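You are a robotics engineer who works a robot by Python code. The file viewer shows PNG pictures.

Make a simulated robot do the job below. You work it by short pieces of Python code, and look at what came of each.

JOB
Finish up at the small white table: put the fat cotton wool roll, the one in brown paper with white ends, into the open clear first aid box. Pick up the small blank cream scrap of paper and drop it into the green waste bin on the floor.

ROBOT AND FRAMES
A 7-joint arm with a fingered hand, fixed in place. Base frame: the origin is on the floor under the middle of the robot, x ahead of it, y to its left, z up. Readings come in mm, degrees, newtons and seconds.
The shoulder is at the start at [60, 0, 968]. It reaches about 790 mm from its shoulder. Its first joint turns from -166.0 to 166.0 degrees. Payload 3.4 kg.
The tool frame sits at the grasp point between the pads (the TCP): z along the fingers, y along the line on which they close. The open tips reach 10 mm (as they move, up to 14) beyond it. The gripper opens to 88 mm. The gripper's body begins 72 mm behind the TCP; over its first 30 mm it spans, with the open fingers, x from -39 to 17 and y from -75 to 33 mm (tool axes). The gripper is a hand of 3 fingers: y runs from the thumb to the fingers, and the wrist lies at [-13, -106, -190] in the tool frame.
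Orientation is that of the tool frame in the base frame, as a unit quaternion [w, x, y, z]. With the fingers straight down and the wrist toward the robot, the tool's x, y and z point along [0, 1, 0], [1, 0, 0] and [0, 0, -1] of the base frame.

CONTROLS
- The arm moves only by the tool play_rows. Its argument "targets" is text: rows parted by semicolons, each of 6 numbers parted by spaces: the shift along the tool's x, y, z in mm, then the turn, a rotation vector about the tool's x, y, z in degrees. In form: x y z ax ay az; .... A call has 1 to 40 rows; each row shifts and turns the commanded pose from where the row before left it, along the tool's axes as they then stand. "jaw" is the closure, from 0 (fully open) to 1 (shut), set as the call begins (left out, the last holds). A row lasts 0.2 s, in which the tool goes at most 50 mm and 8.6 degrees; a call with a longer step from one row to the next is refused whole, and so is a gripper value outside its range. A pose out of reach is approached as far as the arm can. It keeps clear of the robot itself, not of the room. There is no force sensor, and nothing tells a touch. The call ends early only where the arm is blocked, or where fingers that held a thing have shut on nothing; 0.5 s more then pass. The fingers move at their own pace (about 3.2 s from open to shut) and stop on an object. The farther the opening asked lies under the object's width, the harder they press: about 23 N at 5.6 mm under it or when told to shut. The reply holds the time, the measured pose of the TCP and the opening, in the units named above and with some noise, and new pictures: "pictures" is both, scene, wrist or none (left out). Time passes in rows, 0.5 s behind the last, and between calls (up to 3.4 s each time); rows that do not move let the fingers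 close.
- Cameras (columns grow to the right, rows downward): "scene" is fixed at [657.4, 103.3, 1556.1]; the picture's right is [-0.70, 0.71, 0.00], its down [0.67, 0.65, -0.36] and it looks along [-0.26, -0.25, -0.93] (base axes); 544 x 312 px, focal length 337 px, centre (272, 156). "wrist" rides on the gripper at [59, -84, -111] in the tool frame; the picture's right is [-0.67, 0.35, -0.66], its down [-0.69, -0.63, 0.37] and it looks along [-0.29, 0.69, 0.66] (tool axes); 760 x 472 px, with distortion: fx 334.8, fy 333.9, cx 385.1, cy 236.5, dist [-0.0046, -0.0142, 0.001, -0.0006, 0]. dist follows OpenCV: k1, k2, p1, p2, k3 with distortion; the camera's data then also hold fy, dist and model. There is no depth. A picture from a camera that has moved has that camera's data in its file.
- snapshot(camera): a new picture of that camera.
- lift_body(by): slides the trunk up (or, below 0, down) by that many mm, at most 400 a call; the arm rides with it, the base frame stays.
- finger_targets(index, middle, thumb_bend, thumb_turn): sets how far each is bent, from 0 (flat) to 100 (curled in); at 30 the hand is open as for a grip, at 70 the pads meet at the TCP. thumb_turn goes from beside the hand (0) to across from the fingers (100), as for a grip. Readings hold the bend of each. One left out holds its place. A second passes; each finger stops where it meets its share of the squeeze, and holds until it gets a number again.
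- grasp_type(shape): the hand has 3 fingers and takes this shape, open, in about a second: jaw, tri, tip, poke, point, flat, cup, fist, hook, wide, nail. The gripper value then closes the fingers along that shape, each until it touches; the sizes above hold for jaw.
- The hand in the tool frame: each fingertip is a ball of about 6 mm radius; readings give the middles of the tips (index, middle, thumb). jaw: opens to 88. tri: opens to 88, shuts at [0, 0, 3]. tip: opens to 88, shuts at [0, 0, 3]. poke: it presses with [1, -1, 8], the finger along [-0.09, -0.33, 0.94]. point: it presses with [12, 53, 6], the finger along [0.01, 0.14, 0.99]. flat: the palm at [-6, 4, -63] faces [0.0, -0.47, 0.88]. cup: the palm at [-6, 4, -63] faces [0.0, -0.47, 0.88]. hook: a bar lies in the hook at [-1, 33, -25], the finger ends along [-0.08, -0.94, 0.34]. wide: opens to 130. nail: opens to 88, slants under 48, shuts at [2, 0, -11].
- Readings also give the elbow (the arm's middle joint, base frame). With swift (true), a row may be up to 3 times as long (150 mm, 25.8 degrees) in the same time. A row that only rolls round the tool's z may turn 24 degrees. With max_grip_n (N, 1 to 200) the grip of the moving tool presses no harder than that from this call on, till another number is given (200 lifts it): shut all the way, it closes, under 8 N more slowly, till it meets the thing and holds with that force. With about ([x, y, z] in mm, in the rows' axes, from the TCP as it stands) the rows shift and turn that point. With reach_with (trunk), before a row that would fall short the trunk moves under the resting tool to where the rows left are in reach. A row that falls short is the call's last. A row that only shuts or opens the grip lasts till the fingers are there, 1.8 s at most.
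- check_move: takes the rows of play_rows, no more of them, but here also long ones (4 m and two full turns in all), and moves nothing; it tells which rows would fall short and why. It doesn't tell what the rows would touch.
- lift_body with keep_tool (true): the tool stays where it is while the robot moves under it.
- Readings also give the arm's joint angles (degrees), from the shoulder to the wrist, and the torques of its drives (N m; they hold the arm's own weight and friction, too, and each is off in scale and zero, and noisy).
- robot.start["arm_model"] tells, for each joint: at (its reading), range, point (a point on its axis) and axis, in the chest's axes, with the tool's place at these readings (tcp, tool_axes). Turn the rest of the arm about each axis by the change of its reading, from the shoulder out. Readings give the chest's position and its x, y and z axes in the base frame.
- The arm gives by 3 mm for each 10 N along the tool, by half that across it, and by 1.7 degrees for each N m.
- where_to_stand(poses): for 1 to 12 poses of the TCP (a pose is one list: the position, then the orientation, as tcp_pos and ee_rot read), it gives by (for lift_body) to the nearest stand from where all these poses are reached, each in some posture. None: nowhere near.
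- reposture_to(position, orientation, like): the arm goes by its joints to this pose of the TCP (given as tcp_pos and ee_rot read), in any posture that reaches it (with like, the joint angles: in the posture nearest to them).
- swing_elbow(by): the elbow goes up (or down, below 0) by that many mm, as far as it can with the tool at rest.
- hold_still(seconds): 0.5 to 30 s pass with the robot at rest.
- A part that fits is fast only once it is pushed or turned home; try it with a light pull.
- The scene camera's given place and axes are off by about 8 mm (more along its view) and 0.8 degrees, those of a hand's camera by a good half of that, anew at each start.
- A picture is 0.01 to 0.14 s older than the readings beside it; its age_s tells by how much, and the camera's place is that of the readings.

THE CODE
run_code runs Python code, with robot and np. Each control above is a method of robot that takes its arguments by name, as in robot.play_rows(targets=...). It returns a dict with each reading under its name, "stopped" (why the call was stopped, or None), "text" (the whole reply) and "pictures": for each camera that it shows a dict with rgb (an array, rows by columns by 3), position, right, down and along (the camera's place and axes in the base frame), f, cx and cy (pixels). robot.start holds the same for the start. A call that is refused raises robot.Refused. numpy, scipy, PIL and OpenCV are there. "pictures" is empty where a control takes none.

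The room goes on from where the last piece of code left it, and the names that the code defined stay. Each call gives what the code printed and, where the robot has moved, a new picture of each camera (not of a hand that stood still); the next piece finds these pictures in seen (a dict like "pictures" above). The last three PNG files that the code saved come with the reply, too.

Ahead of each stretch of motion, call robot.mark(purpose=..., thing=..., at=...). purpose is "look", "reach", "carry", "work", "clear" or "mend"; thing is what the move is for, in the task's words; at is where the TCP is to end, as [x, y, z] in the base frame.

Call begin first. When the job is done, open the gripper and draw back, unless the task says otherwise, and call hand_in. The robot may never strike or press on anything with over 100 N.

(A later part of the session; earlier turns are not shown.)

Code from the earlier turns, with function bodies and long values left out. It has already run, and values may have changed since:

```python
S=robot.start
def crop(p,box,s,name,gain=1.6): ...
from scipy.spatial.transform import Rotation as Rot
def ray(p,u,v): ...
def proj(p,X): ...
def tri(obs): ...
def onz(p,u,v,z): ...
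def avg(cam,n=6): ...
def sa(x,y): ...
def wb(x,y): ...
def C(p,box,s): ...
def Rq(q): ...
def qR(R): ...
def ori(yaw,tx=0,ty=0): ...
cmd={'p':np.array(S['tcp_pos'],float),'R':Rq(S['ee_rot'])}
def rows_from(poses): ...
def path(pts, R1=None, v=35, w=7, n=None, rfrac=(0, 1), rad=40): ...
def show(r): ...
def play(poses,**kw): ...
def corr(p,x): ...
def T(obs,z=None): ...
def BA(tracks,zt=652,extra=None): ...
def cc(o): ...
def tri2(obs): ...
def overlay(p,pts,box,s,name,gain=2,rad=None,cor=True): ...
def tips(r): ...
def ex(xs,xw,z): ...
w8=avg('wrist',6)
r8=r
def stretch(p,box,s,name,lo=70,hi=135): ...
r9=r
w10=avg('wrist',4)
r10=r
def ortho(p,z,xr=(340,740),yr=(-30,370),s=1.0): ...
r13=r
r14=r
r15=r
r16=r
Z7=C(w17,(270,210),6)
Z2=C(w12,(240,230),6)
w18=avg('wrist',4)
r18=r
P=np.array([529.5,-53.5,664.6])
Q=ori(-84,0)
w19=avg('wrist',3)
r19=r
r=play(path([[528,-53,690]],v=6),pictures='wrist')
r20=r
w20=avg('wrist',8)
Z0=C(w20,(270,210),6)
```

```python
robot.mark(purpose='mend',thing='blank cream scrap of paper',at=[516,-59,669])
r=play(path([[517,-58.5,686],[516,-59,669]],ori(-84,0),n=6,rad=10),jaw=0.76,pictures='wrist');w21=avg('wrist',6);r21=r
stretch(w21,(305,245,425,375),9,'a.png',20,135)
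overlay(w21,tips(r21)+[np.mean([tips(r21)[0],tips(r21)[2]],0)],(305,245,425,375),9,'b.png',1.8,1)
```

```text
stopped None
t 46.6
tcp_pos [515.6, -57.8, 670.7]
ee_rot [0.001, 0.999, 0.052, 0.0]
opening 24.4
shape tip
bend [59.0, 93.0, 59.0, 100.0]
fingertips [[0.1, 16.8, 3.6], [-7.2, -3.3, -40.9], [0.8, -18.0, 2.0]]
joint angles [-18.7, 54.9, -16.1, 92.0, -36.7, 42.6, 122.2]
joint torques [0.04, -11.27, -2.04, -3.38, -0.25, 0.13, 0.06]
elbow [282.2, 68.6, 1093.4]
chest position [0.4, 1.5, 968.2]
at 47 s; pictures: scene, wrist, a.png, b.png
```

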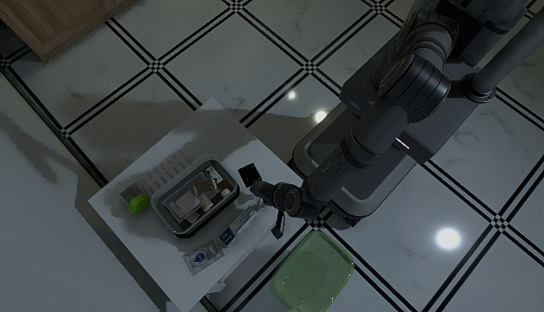

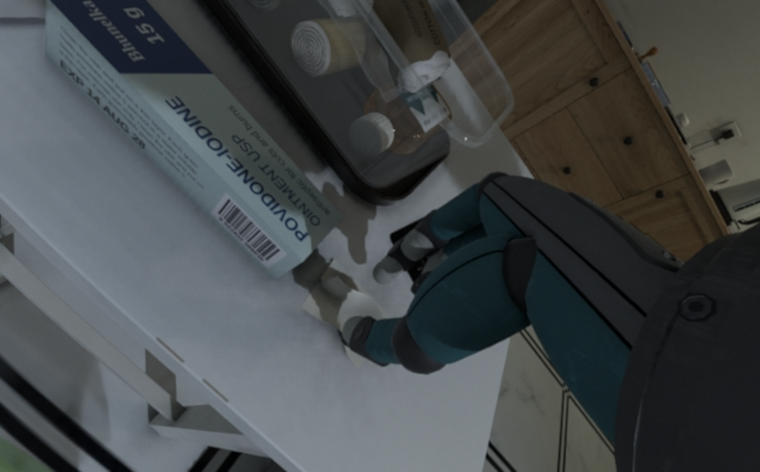

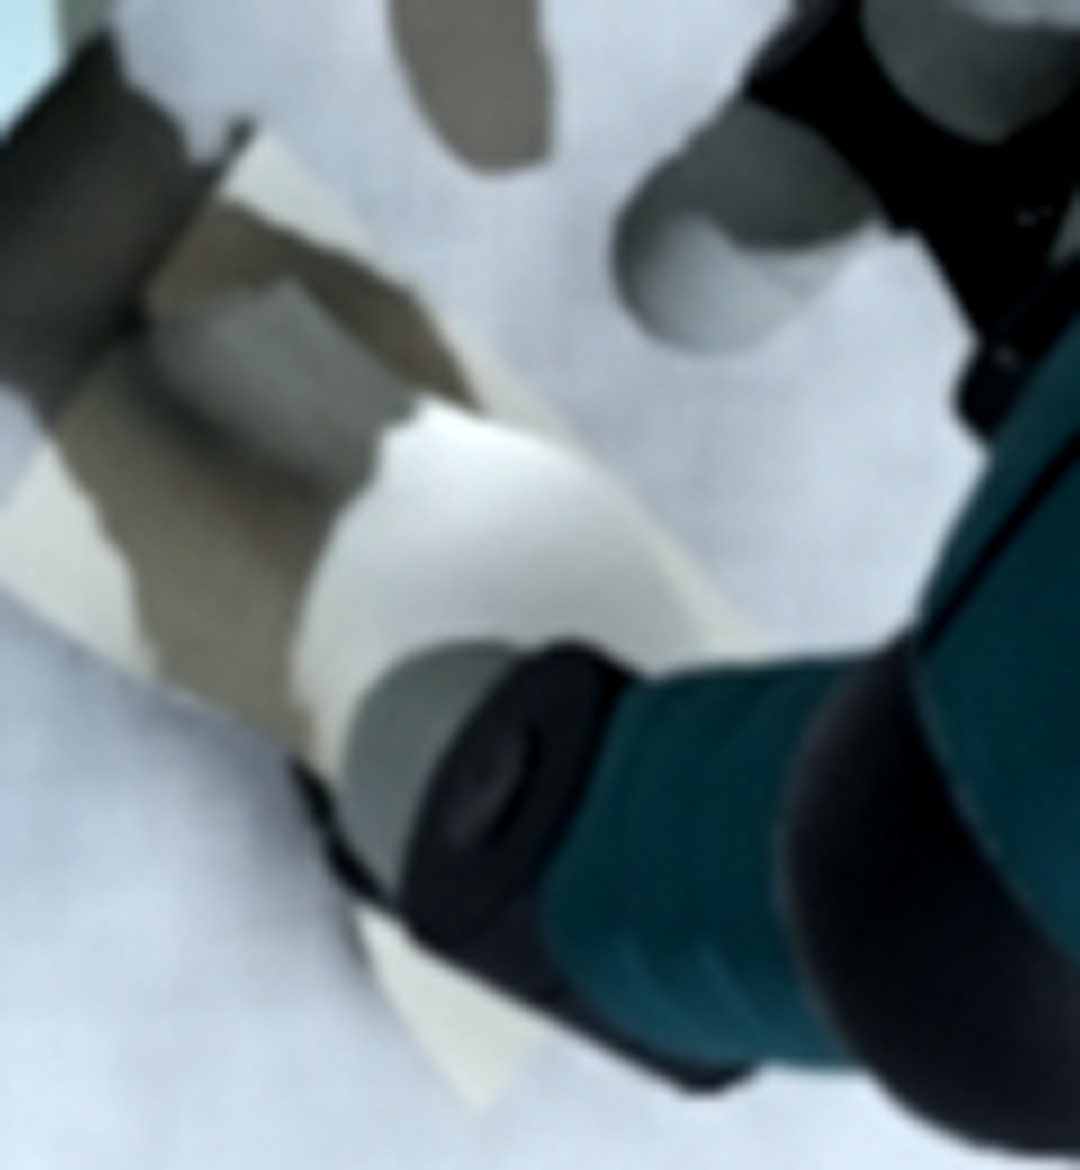

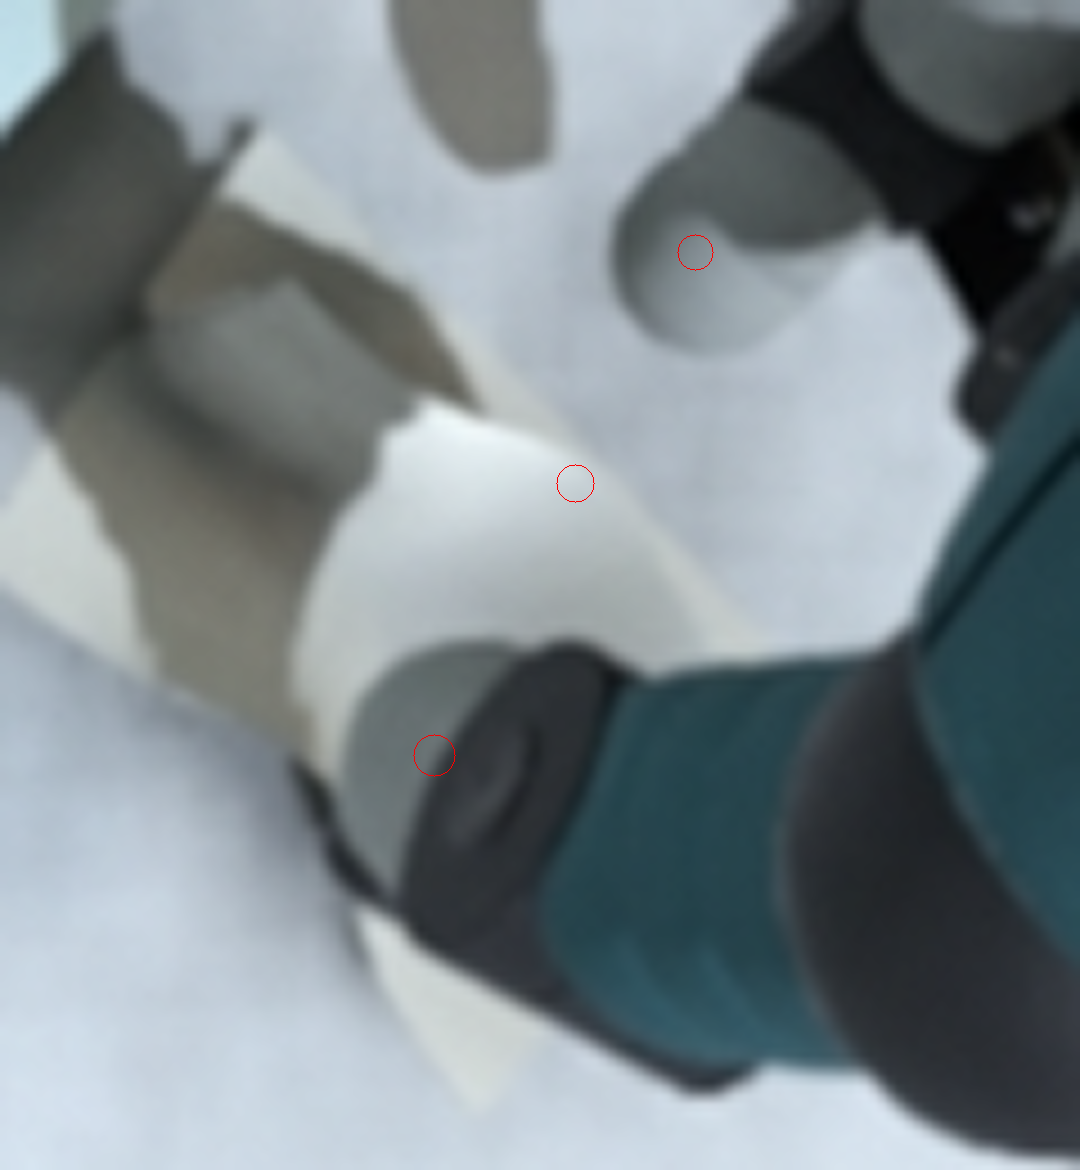

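```python
Y=C(w21,(305,245),9)
print(tri2([Z0(400,528),Y(292,278)]),[onz(*cc(Y(585,462)),z) for z in (664,666,668,670)])
P=np.array([516,-60.3,667]);Q=ori(-84,0)
r=play([(P,Q)]*9,jaw=1,max_grip_n=5,pictures='wrist');w22=avg('wrist',3);r22=r
stretch(w22,(305,245,425,375),9,'a.png',20,135)
```

```text
(array([530.1, -64.8, 651.2]), [0.1, 0.1]) [array([514.6, -61.5, 664. ]), array([515.4, -60. , 666. ]), array([516.3, -58.4, 668. ]), array([517.1, -56.9, 670. ])]
stopped None
t 48.9
tcp_pos [517.0, -60.3, 669.4]
ee_rot [0.001, 0.999, 0.053, 0.001]
opening 0.1
shape tip
bend [66.0, 95.0, 32.0, 100.0]
fingertips [[0.6, 4.6, 3.6], [-7.1, -2.7, -42.1], [-0.5, -5.7, 4.0]]
joint angles [-18.5, 55.0, -16.2, 91.7, -36.7, 42.5, 122.0]
joint torques [-0.2, -8.46, -1.03, -1.22, 0.18, 0.01, 0.02]
elbow [282.2, 68.6, 1093.4]
chest position [0.1, 1.5, 968.2]
at 49 s; pictures: scene, wrist, a.png
```

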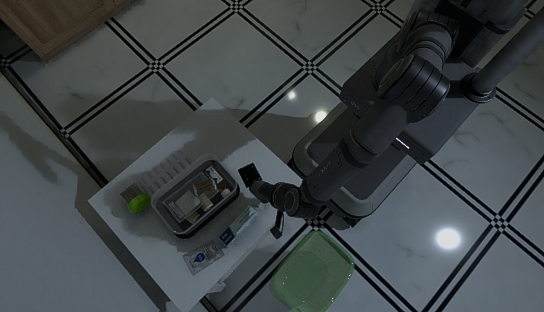

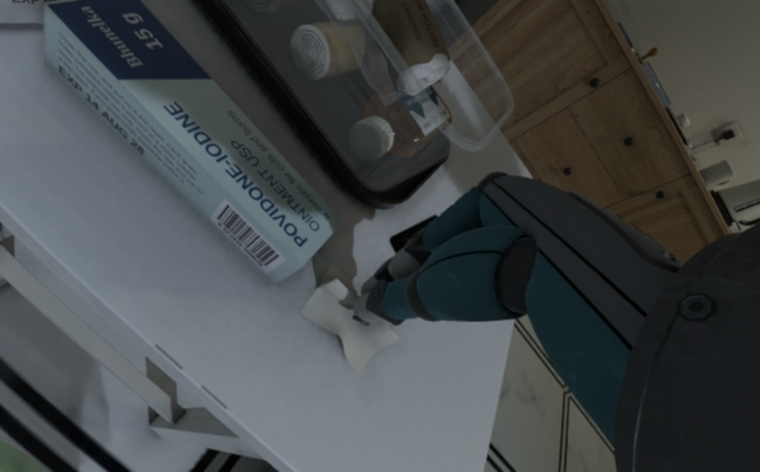

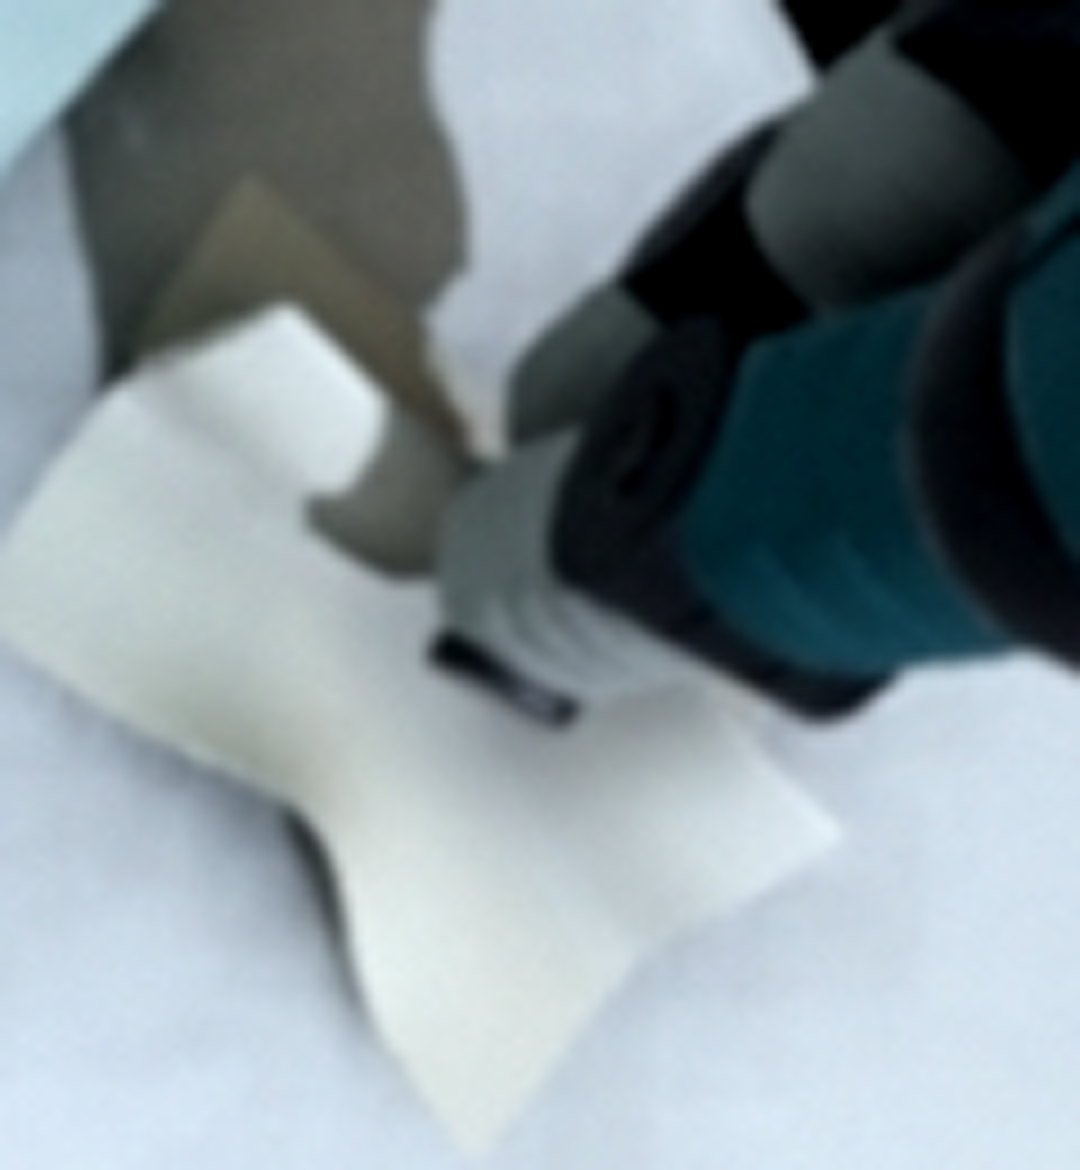

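```python
r=play(path([[516,-60.3,684]],v=4),pictures='wrist');w23=avg('wrist',3);r23=r
stretch(w23,(285,245,425,385),8,'a.png',20,135)
```

```text
stopped None
t 50.9
tcp_pos [515.6, -60.5, 685.1]
ee_rot [0.001, 0.999, 0.052, -0.001]
opening 0.1
shape tip
bend [69.0, 94.0, 70.0, 100.0]
fingertips [[1.8, 3.6, 4.8], [-6.7, -3.5, -40.4], [-2.6, -5.0, 3.0]]
joint angles [-18.6, 52.4, -16.3, 92.9, -36.4, 43.6, 120.7]
joint torques [0.08, -11.33, -1.91, -3.46, -0.24, 0.16, -0.01]
elbow [276.9, 61.0, 1100.9]
chest position [0.4, 1.5, 968.2]
at 51 s; pictures: scene, wrist, a.png
```

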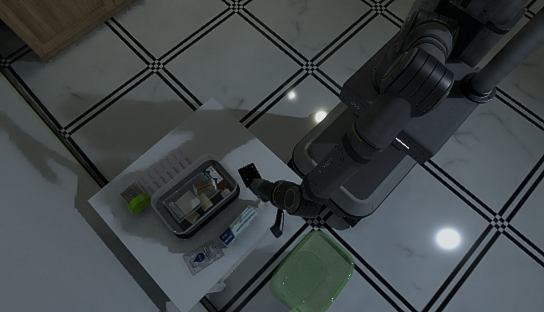

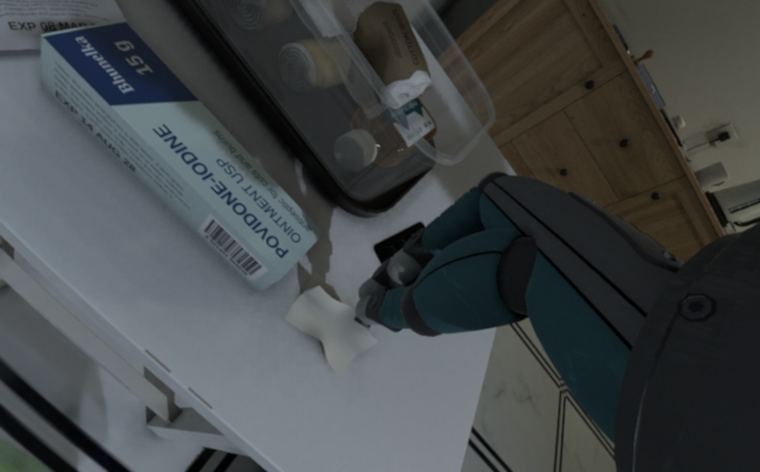

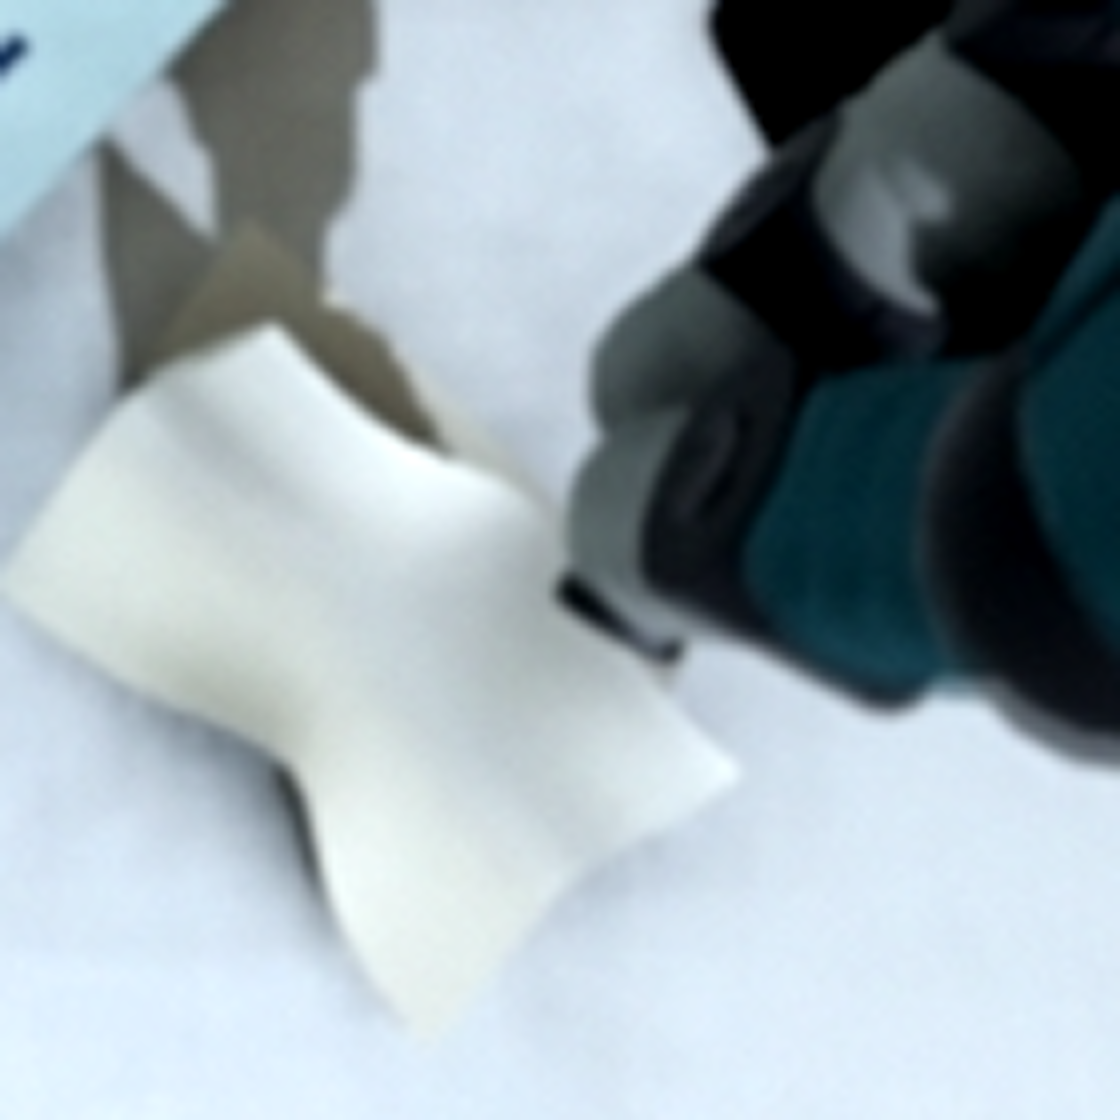

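```python
w23=avg('wrist',10)
# light direction from the fingertips' shadows
B8=C(w8,(300,200),6)
t8=tips(r8)
L=[]
for tip,sh in [(t8[0],B8(165,105)),(t8[1],B8(262,205)),(tips(r21)[0],Y(478,85))]:
    g=onz(*cc(sh),650);d=(tip-g)/(tip[2]-650);L.append(d);print(tip.round(1),g,d.round(3))
L=np.mean(L[:2],0)
def byshadow(obs,sh):
    o,d=ray(*cc(obs));g=onz(*cc(sh),650)
    t=np.linalg.lstsq(np.c_[d,-L],g-o,rcond=None)[0]
    return (o+d*t[0]).round(1),(g+L*t[1]).round(1)
V=C(w23,(285,245),8)
print('w17',byshadow(Z7(218,463),Z7(104,332)))
print('w12',byshadow(Z2(345,367),Z2(247,228)))
print('w23',byshadow(V(275,323),V(103,138)))
for n,q in [('apexfar',(275,323)),('bow',(400,440)),('peak',(510,485)),('apexnear',(742,770)),('creasenear',(575,875)),('ncn',(425,1048)),('kink',(298,765)),('ncf',(-2,587)),('creasefar',(125,398)),('fcf',(248,222)),('fcn',(682,662))]:
    print(n,[onz(*cc(V(*q)),z)[:2] for z in (651,655,659,663,667)])
s23=avg('scene',10)
crop(s23,(235,175,295,225),14,'b.png',1.7)
stretch(w23,(275,245,415,385),8,'a.png',60,135)
print(robot.snapshot(camera='wrist')['text'])
```

```text
[520.8 -77.  688.4] [ 553.3 -104.2  650. ] [-0.845  0.709  1.   ]
[507.1 -78.3 688.5] [ 538.8 -105.7  650. ] [-0.825  0.713  1.   ]
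[517.4 -74.5 667.1] [528.6 -85.5 650. ] [-0.651  0.642  1.   ]
w17 (array([533.5, -53.1, 666. ]), array([533.6, -52.1, 665.4]))
w12 (array([534.2, -53.1, 666.9]), array([534.3, -52.5, 666.6]))
w23 (array([533. , -55.5, 666.2]), array([533. , -54.8, 665.7]))
apexfar [array([529.5, -65.2]), array([530.4, -62.7]), array([531.3, -60.1]), array([532.3, -57.5]), array([533.2, -54.9])]
bow [array([517.7, -66.1]), array([518.9, -63.5]), array([520.1, -60.9]), array([521.4, -58.4]), array([522.6, -55.8])]
peak [array([509.4, -70.1]), array([510.9, -67.4]), array([512.3, -64.7]), array([513.7, -62. ]), array([515.2, -59.3])]
apexnear [array([482.7, -68.2]), array([484.9, -65.6]), array([487. , -62.9]), array([489.2, -60.3]), array([491.3, -57.6])]
creasenear [array([489.6, -53.2]), array([491.6, -51. ]), array([493.6, -48.7]), array([495.5, -46.4]), array([497.5, -44.2])]
ncn [array([492.3, -37.7]), array([494.1, -35.8]), array([496., -34.]), array([497.9, -32.2]), array([499.8, -30.3])]
kink [array([509.9, -44.7]), array([511.4, -42.7]), array([512.8, -40.6]), array([514.2, -38.6]), array([515.7, -36.6])]
ncf [array([531.8, -39. ]), array([532.6, -37.2]), array([533.5, -35.3]), array([534.3, -33.4]), array([535.2, -31.5])]
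creasefar [array([533.7, -53.5]), array([534.5, -51.3]), array([535.3, -49. ]), array([536.1, -46.7]), array([536.9, -44.5])]
fcf [array([535.5, -69. ]), array([536.2, -66.4]), array([537. , -63.7]), array([537.7, -61. ]), array([538.5, -58.3])]
fcn [array([491.1, -70.7]), array([493.1, -68. ]), array([495. , -65.2]), array([496.9, -62.5]), array([498.8, -59.8])]
taken
at 56 s; pictures: b.png, a.png
```

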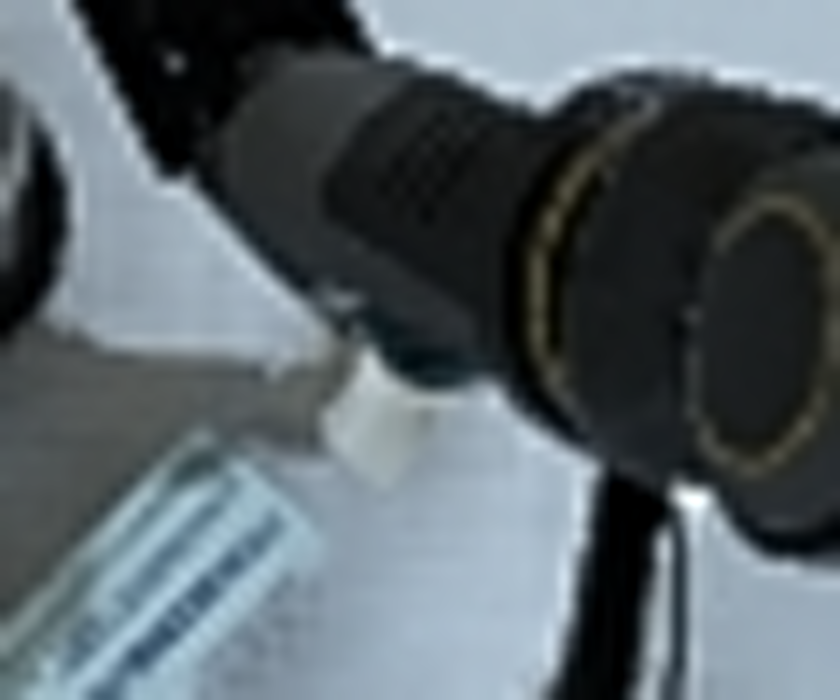

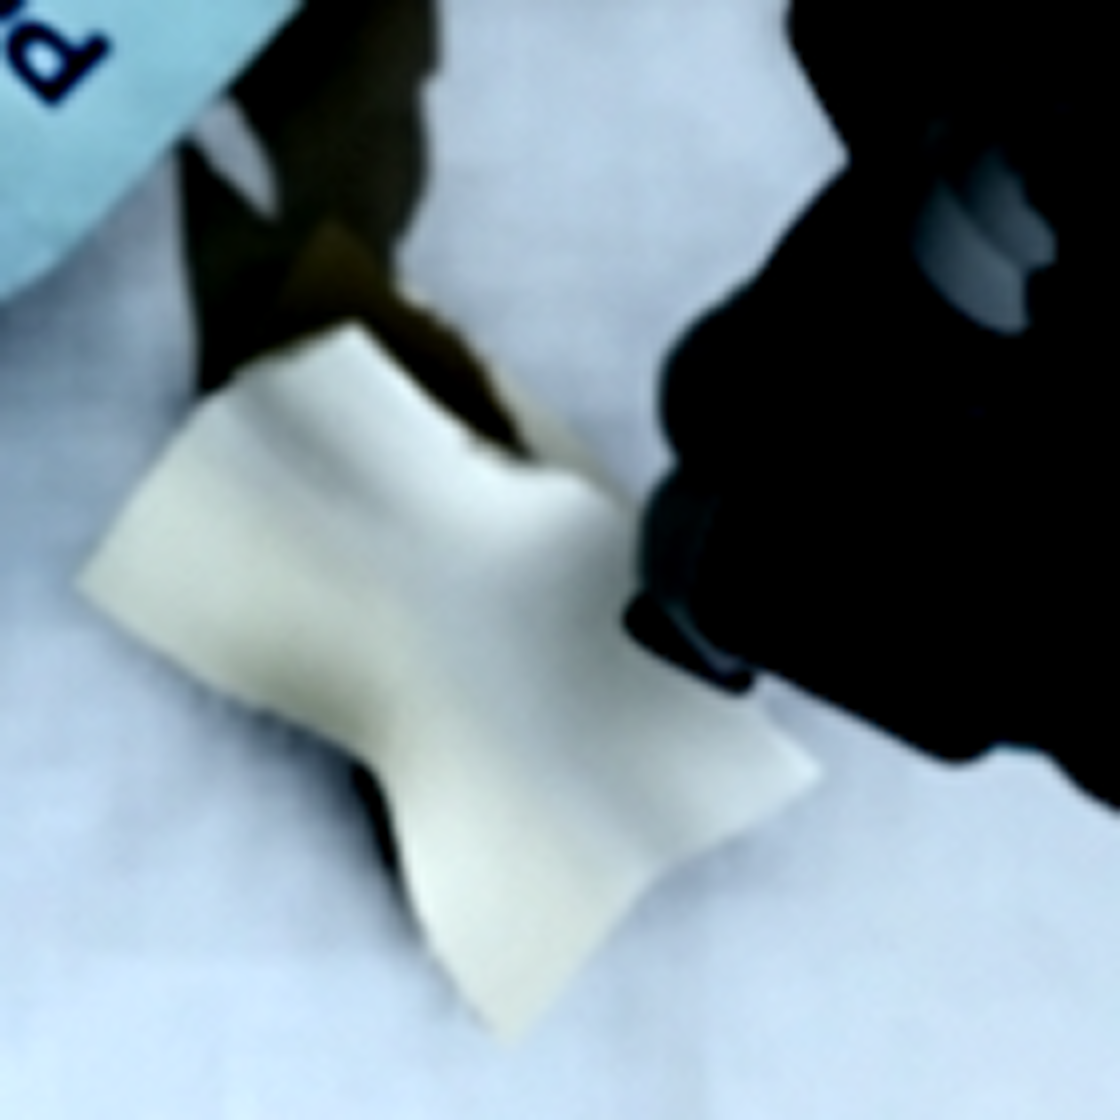

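```python
robot.mark(purpose='mend',thing='blank cream scrap of paper',at=[527.5,-55,661])
r=robot.finger_targets(index=61,middle=61,thumb_bend=61,thumb_turn=100);show(r)
r=play(path([[527.5,-55.5,678],[528,-55.5,660]],ori(-85,0),n=5,rad=10),pictures='wrist');w24=avg('wrist',4);r24=r
stretch(w24,(315,245,435,385),8,'a.png',15,135)
```

```text
stopped None
t 57.0
tcp_pos [515.8, -60.5, 685.0]
ee_rot [0.001, 0.999, 0.052, 0.0]
opening 5.6
shape fingers
bend [69.0, 89.0, 62.0, 100.0]
fingertips [[3.7, 3.6, 3.9], [-8.2, -0.9, -33.4], [-0.1, -17.4, 2.9]]
joint angles [-18.6, 52.4, -16.3, 92.9, -36.4, 43.6, 120.7]
joint torques [-0.05, -11.58, -2.08, -3.31, -0.23, 0.18, 0.04]
elbow [276.9, 61.0, 1100.9]
chest position [0.4, 1.4, 968.2]
stopped None
t 58.6
tcp_pos [526.0, -60.6, 670.9]
ee_rot [0.003, 0.999, 0.042, 0.002]
opening 1.5
shape fingers
bend [71.0, 82.0, 62.0, 100.0]
fingertips [[3.9, -0.5, 2.3], [-8.0, 4.2, -25.8], [-0.1, -17.4, 2.9]]
joint angles [-17.9, 57.1, -15.9, 87.4, -35.1, 45.0, 121.2]
joint torques [-3.74, -4.28, 5.77, -1.29, 1.67, -2.56, -0.13]
elbow [287.5, 62.5, 1080.6]
chest position [-1.8, -0.3, 968.6]
at 59 s; pictures: scene, wrist, a.png
```

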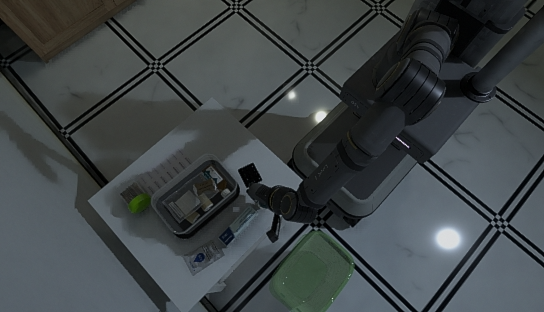

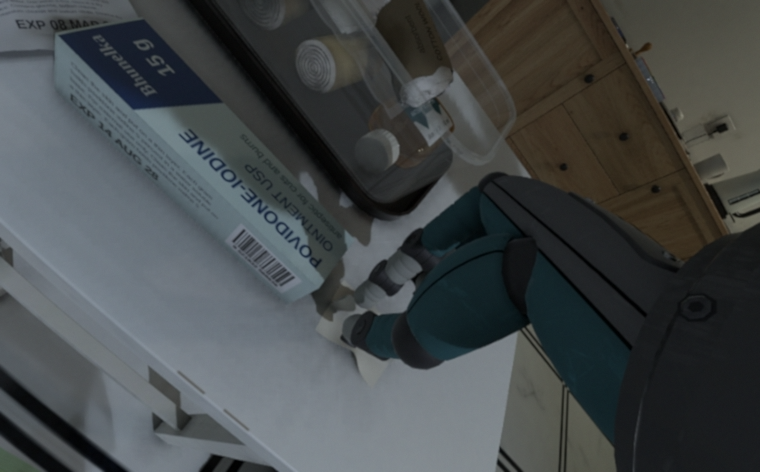

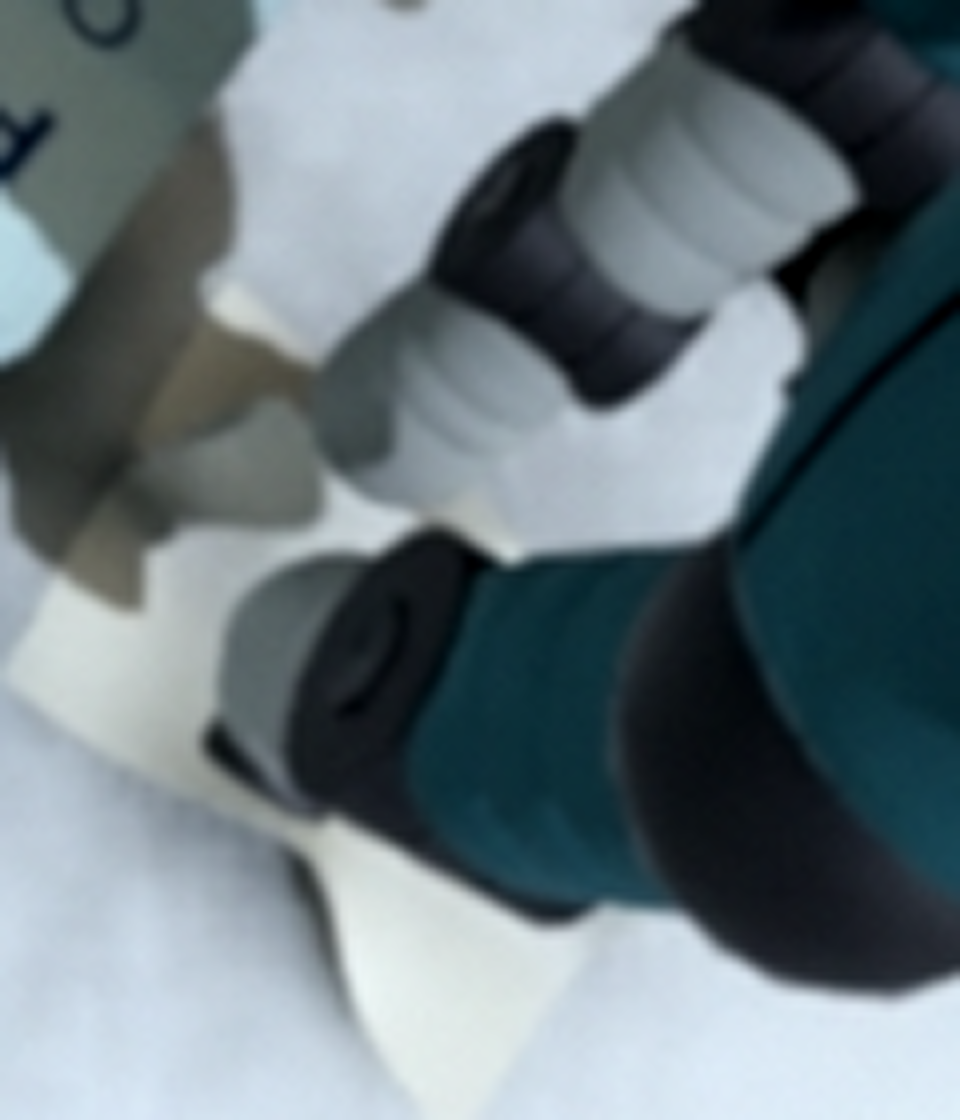

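```python
robot.mark(purpose='mend',thing='blank cream scrap of paper',at=[524,-54,688])
r=play(path([[524,-54,688]],n=3),max_grip_n=10,pictures='wrist');w25=avg('wrist',4);r25=r
stretch(w25,(285,245,425,385),8,'a.png',15,135)
```

```text
stopped None
t 59.8
tcp_pos [524.5, -54.6, 686.5]
ee_rot [0.001, 0.999, 0.045, 0.0]
opening 8.5
shape fingers
bend [65.0, 78.0, 62.0, 100.0]
fingertips [[3.4, 5.4, 5.3], [-8.1, 4.0, -17.2], [-0.1, -17.4, 2.9]]
joint angles [-18.7, 53.5, -15.9, 89.9, -34.8, 46.0, 120.0]
joint torques [0.25, -11.22, -1.86, -3.81, -0.24, 0.24, 0.04]
elbow [281.4, 65.3, 1094.8]
chest position [-0.1, 2.1, 968.9]
at 60 s; pictures: scene, wrist, a.png
```

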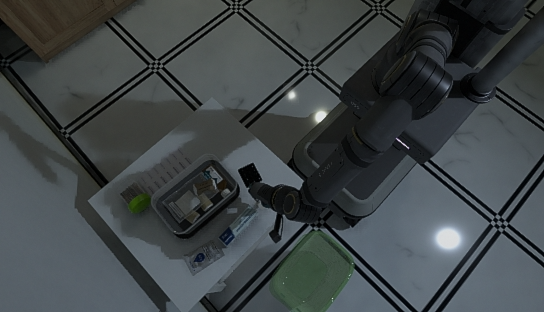

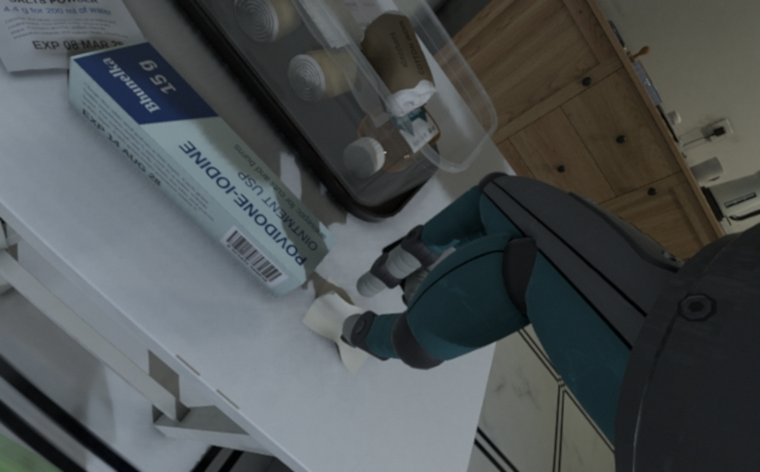

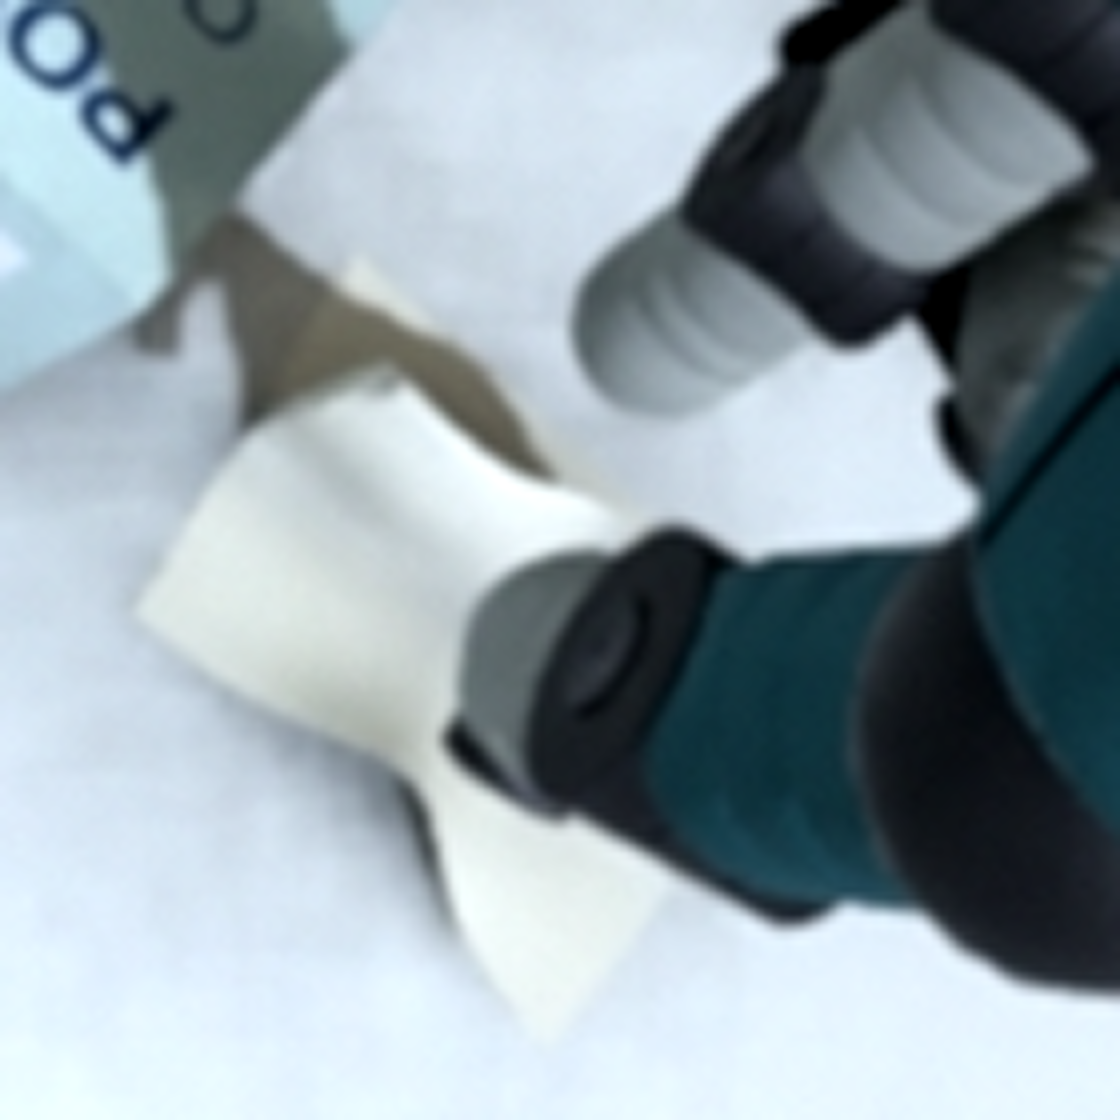

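```python
AM=S['arm_model']
def fk(q):
    pts=[np.array(p,float) for p in AM['point']];ax=[np.array(a,float) for a in AM['axis']];t=np.array(AM['tcp'],float)
    for i in range(7):
        Rr=Rot.from_rotvec(ax[i]*np.radians(q[i]-AM['at'][i]))
        for j in range(i+1,7): pts[j]=pts[i]+Rr.apply(pts[j]-pts[i]);ax[j]=Rr.apply(ax[j])
        t=pts[i]+Rr.apply(t-pts[i])
    return pts,ax,t
def force(r,ref):
    pts,ax,t=fk(r['joint angles']);J=np.array([np.cross(a,(t-p)/1000) for a,p in zip(ax,pts)])
    d=np.array(r['joint torques'])-np.mean([x['joint torques'] for x in ref],0)
    f=np.linalg.lstsq(J,-d,rcond=None)[0];return f.round(1),(J@f+d).round(2)
for n,x,ref in [('r9',r9,[r13]),('r10',r10,[r13]),('r14',r14,[r13,r21,r23]),('r15',r15,[r13,r21,r23]),('r16',r16,[r13,r21,r23]),('r18',r18,[r20,r25]),('r19',r19,[r18,r20]),('r22',r22,[r21,r23]),('r24',r24,[r18,r20])]: print(n,force(x,ref))
U=C(w25,(285,245),8)
for n,q,z in [('apexfar',(392,365),666),('ncn',(547,1048),651),('ncf',(132,612),651),('fcf',(358,255),651),('creasefar',(250,432),651)]: print(n,onz(*cc(U(*q)),z))
U=C(w24,(315,245),8)
for n,q,z in [('apexfar',(278,398),666),('ncf',(2,672),651),('fcf',(232,280),651),('creasefar',(128,472),651)]: print(n,onz(*cc(U(*q)),z))
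print(tips(r24))
```

```text
r9 (array([1.4, 0.2, 2.6]), array([-0.16, -0.02, -0.17,  0.14, -0.02, -0.21,  0.  ]))
r10 (array([1.8, 0.5, 4.8]), array([ 0.18, -0.1 ,  0.13,  0.07,  0.  , -0.11,  0.04]))
r14 (array([-0.6,  0.2,  2.8]), array([ 0.28, -0.05,  0.25, -0.08,  0.04,  0.11, -0.01]))
r15 (array([0.2, 0.1, 2.4]), array([ 0.15, -0.05,  0.13,  0.02, -0.03, -0.02,  0.  ]))
r16 (array([-1.6, -0.1,  0.2]), array([ 0.15, -0.05,  0.16,  0.02, -0.11,  0.  ,  0.03]))
r18 (array([ 1.3, -0.3, -0.7]), array([-0.33, -0.02, -0.32,  0.24, -0.1 , -0.32,  0.09]))
r19 (array([-0.4, -2.5,  2.1]), array([-0.12,  0.11, -0.08, -0.12,  0.01,  0.17,  0.01]))
r22 (array([ 2.2, -0.4,  5.4]), array([-0.24, -0.  , -0.22,  0.16, -0.07, -0.21,  0.11]))
r24 (array([-4.2, -7.9, 22.1]), array([ 0.38, -0.14,  0.32,  0.01,  0.03, -0.03, -0.09]))
apexfar [534.  -56.4 666. ]
ncn [492.9 -39.1 651. ]
ncf [533.1 -40.3 651. ]
fcf [536.5 -70.7 651. ]
creasefar [534.5 -54.9 651. ]
apexfar [533.4 -56.2 666. ]
ncf [532.3 -40.4 651. ]
fcf [535.4 -70.6 651. ]
creasefar [533.4 -55.3 651. ]
[array([529.85401779, -59.78778429, 668.61158297]), array([518.27114659, -65.30633241, 696.69525655]), array([524.45242184, -43.28700792, 667.89245833])]
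at 60 s; pictures: none, as the robot has not moved
```

```python
robot.mark(purpose='mend',thing='blank cream scrap of paper',at=[532.5,-56.5,668])
r=play(path([[532.5,-56.8,682]],n=4),jaw=0.8,max_grip_n=10)
ft=r['fingertips']
if ft[0][1]>11 and ft[2][1]<-11:
    r=play(path([[532.5,-57,667]],n=3),pictures='wrist')
w26=avg('wrist',6);r26=r
overlay(w26,tips(r26)+[np.mean([tips(r26)[0],tips(r26)[2]],0)],(315,245,425,365),9,'b.png',1.9,1)
```

```text
stopped None
t 61.0
tcp_pos [532.6, -57.9, 680.9]
ee_rot [0.001, 0.999, 0.045, -0.001]
opening 17.0
shape tip
bend [62.0, 93.0, 63.0, 100.0]
fingertips [[0.0, 15.0, 3.4], [-7.8, -3.3, -38.9], [-0.3, -16.6, 3.6]]
joint angles [-17.7, 55.6, -15.6, 86.8, -34.4, 46.5, 119.0]
joint torques [0.37, -11.48, -1.86, -3.78, -0.22, 0.22, -0.02]
elbow [284.9, 61.7, 1087.3]
chest position [-0.1, 1.9, 969.0]
stopped None
t 61.9
tcp_pos [532.7, -57.6, 667.4]
ee_rot [0.001, 0.999, 0.045, -0.001]
opening 17.0
shape tip
bend [62.0, 93.0, 63.0, 100.0]
fingertips [[0.0, 15.0, 3.4], [-7.8, -3.3, -38.9], [-0.3, -16.6, 3.6]]
joint angles [-17.7, 58.1, -15.8, 85.7, -34.3, 45.4, 120.0]
joint torques [-0.02, -11.52, -2.06, -3.75, -0.22, 0.15, 0.05]
elbow [288.8, 64.4, 1078.6]
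chest position [-0.1, 2.0, 969.0]
at 62 s; pictures: scene, wrist, b.png
```

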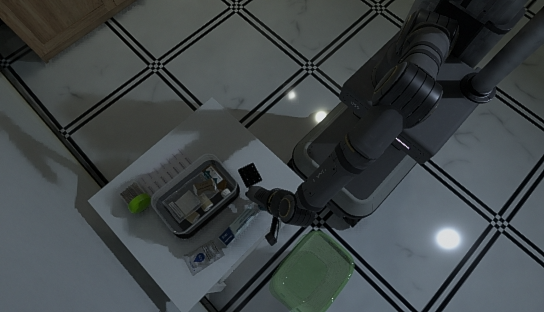

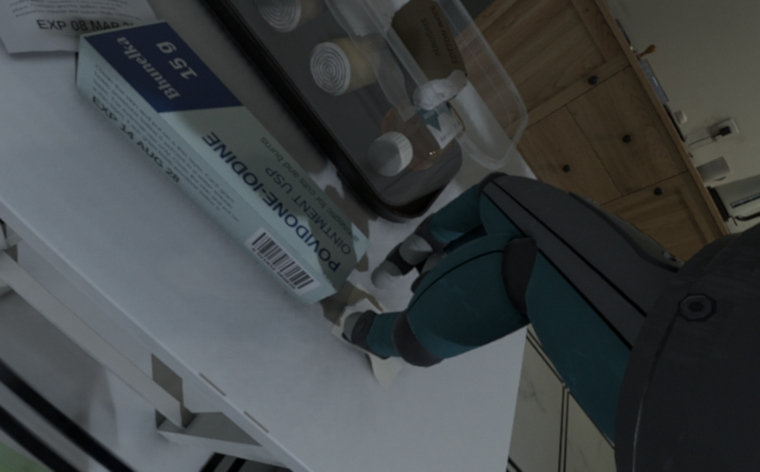

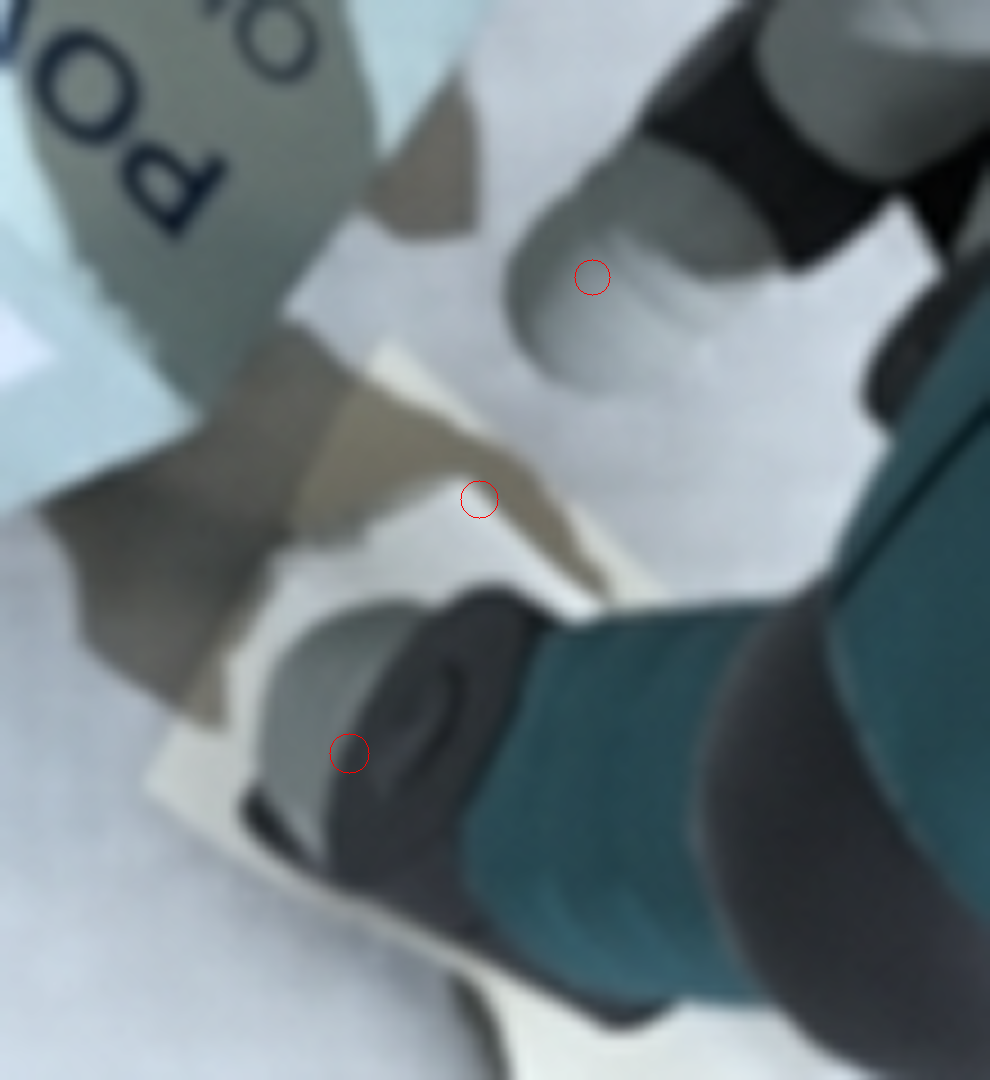

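```python
U=C(w26,(315,245),9)
def tool(r,X): return Rq(r['ee_rot']).inv().apply(np.array(X)-r['tcp_pos']).round(1)
for z in (664,665,666,667): print(z,tool(r26,onz(*cc(U(462,476)),z)))
print('idx',tool(r26,onz(*cc(U(605,295)),664)),'thumb',tool(r26,onz(*cc(U(378,722)),664)))
print('shadow',byshadow(U(462,476),U(288,318)))
print('ncf',onz(*cc(U(142,785)),651),'crease',onz(*cc(U(278,555)),651))
```

```text
664 [ 1.4 -0.6  3.4]
665 [ 1.9 -1.2  2.4]
666 [ 2.4 -2.   1.4]
667 [ 2.9 -2.7  0.4]
idx [-1.1 14.8  3.4] thumb [ -0.7 -14.4   3.4]
shadow (array([533. , -58.8, 661.6]), array([533. , -58.2, 661.1]))
ncf [533.9 -39.3 651. ] crease [535.  -54.3 651. ]
at 62 s; pictures: none, as the robot has not moved
```

```python
P=np.array([533.7,-56,667.2]);Q=cmd['R']
r=play([(P,Q)]*7,jaw=1,max_grip_n=4,pictures='wrist');w27=avg('wrist',3);r27=r
print(force(r27,[r26]))
stretch(w27,(315,245,435,385),8,'a.png',15,135)
```

```text
stopped None
t 63.9
tcp_pos [534.1, -55.5, 669.2]
ee_rot [0.001, 0.999, 0.044, 0.0]
opening 0.0
shape tip
bend [66.0, 98.0, 32.0, 100.0]
fingertips [[1.4, 5.1, 4.5], [-8.0, -2.9, -44.3], [-0.1, -5.8, 4.0]]
joint angles [-17.8, 58.1, -15.7, 85.4, -34.2, 45.7, 119.9]
joint torques [0.83, -10.07, -2.14, -2.23, -0.13, 0.25, -0.07]
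elbow [288.8, 64.4, 1078.6]
chest position [-0.4, 2.1, 969.0]
(array([1.7, 1.3, 2.3]), array([ 0.14, -0.14,  0.1 ,  0.17, -0.03, -0.24, -0.06]))
at 64 s; pictures: scene, wrist, a.png
```

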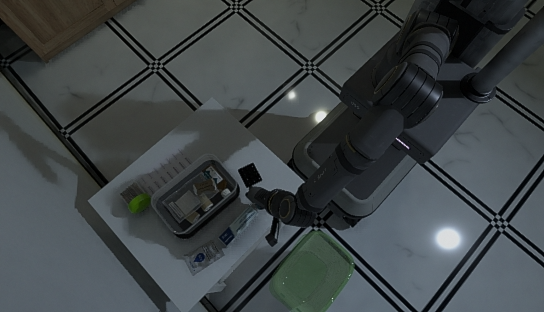

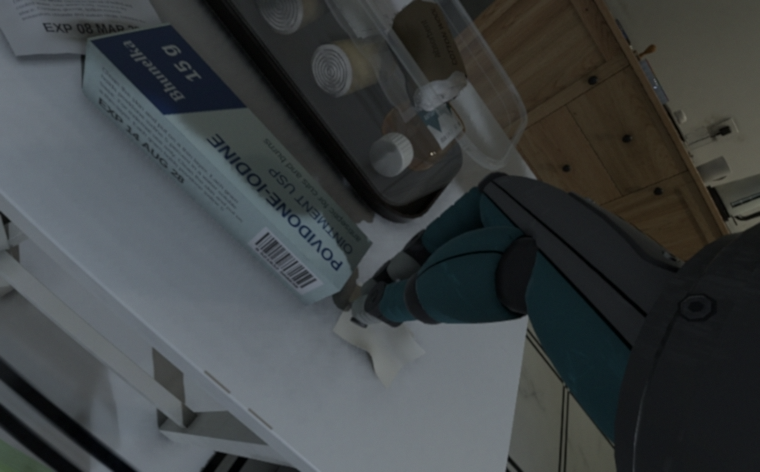

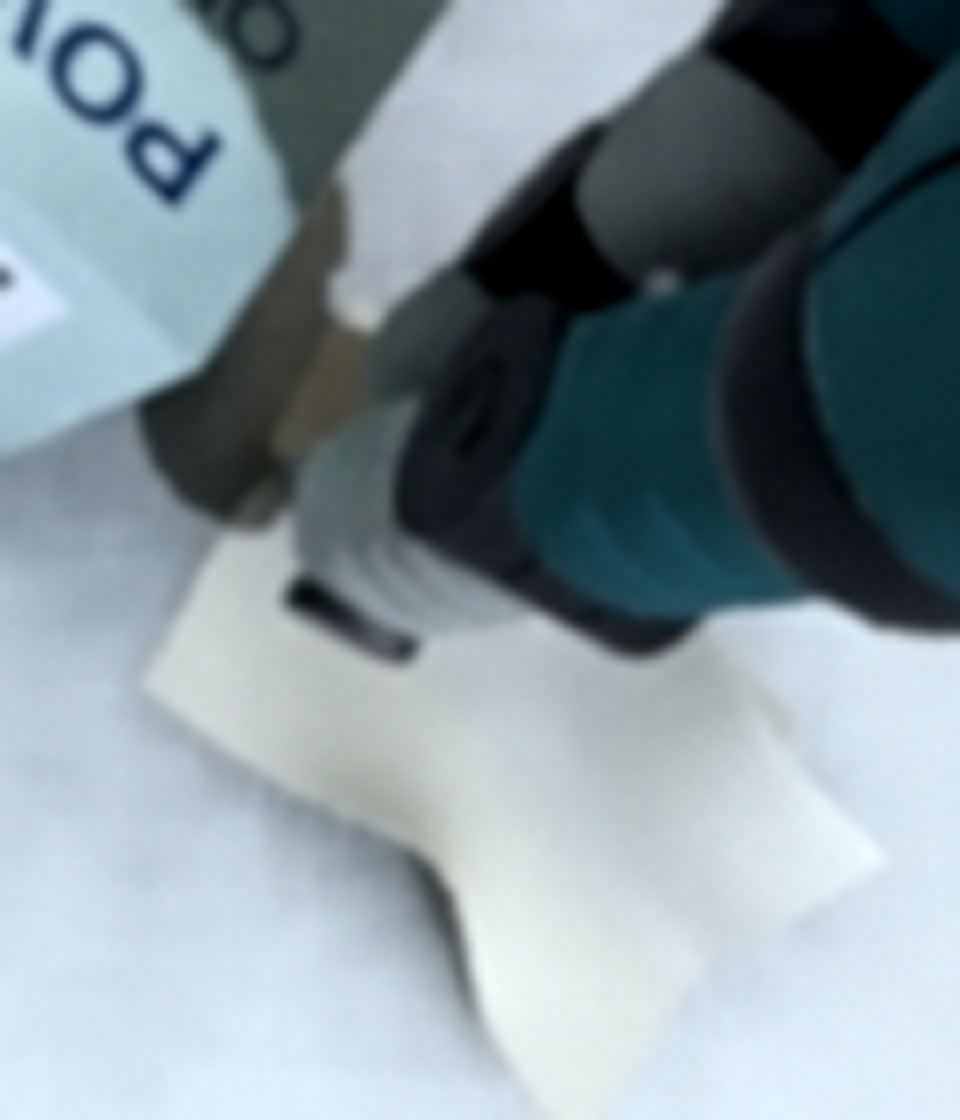

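```python
r=play(path([[532.5,-56,676]],n=4),pictures='wrist');w28=avg('wrist',3);r28=r
print(force(r28,[r26]))
stretch(w28,(315,245,435,385),8,'a.png',15,135)
```

```text
stopped None
t 64.8
tcp_pos [532.8, -56.7, 671.1]
ee_rot [0.001, 0.999, 0.045, -0.001]
opening 0.0
shape tip
bend [67.0, 98.0, 32.0, 100.0]
fingertips [[0.8, 3.6, 4.7], [-7.8, -2.5, -46.3], [-1.2, -5.8, 4.0]]
joint angles [-17.9, 57.2, -15.8, 86.2, -34.2, 45.8, 119.6]
joint torques [0.63, -14.85, -3.76, -5.33, -0.74, 0.76, 0.04]
elbow [288.0, 61.4, 1080.7]
chest position [0.4, 0.6, 967.8]
(array([ 0.3,  1. , -8.1]), array([ 0.16, -0.02,  0.13, -0.08,  0.08,  0.09, -0.07]))
at 65 s; pictures: scene, wrist, a.png
```

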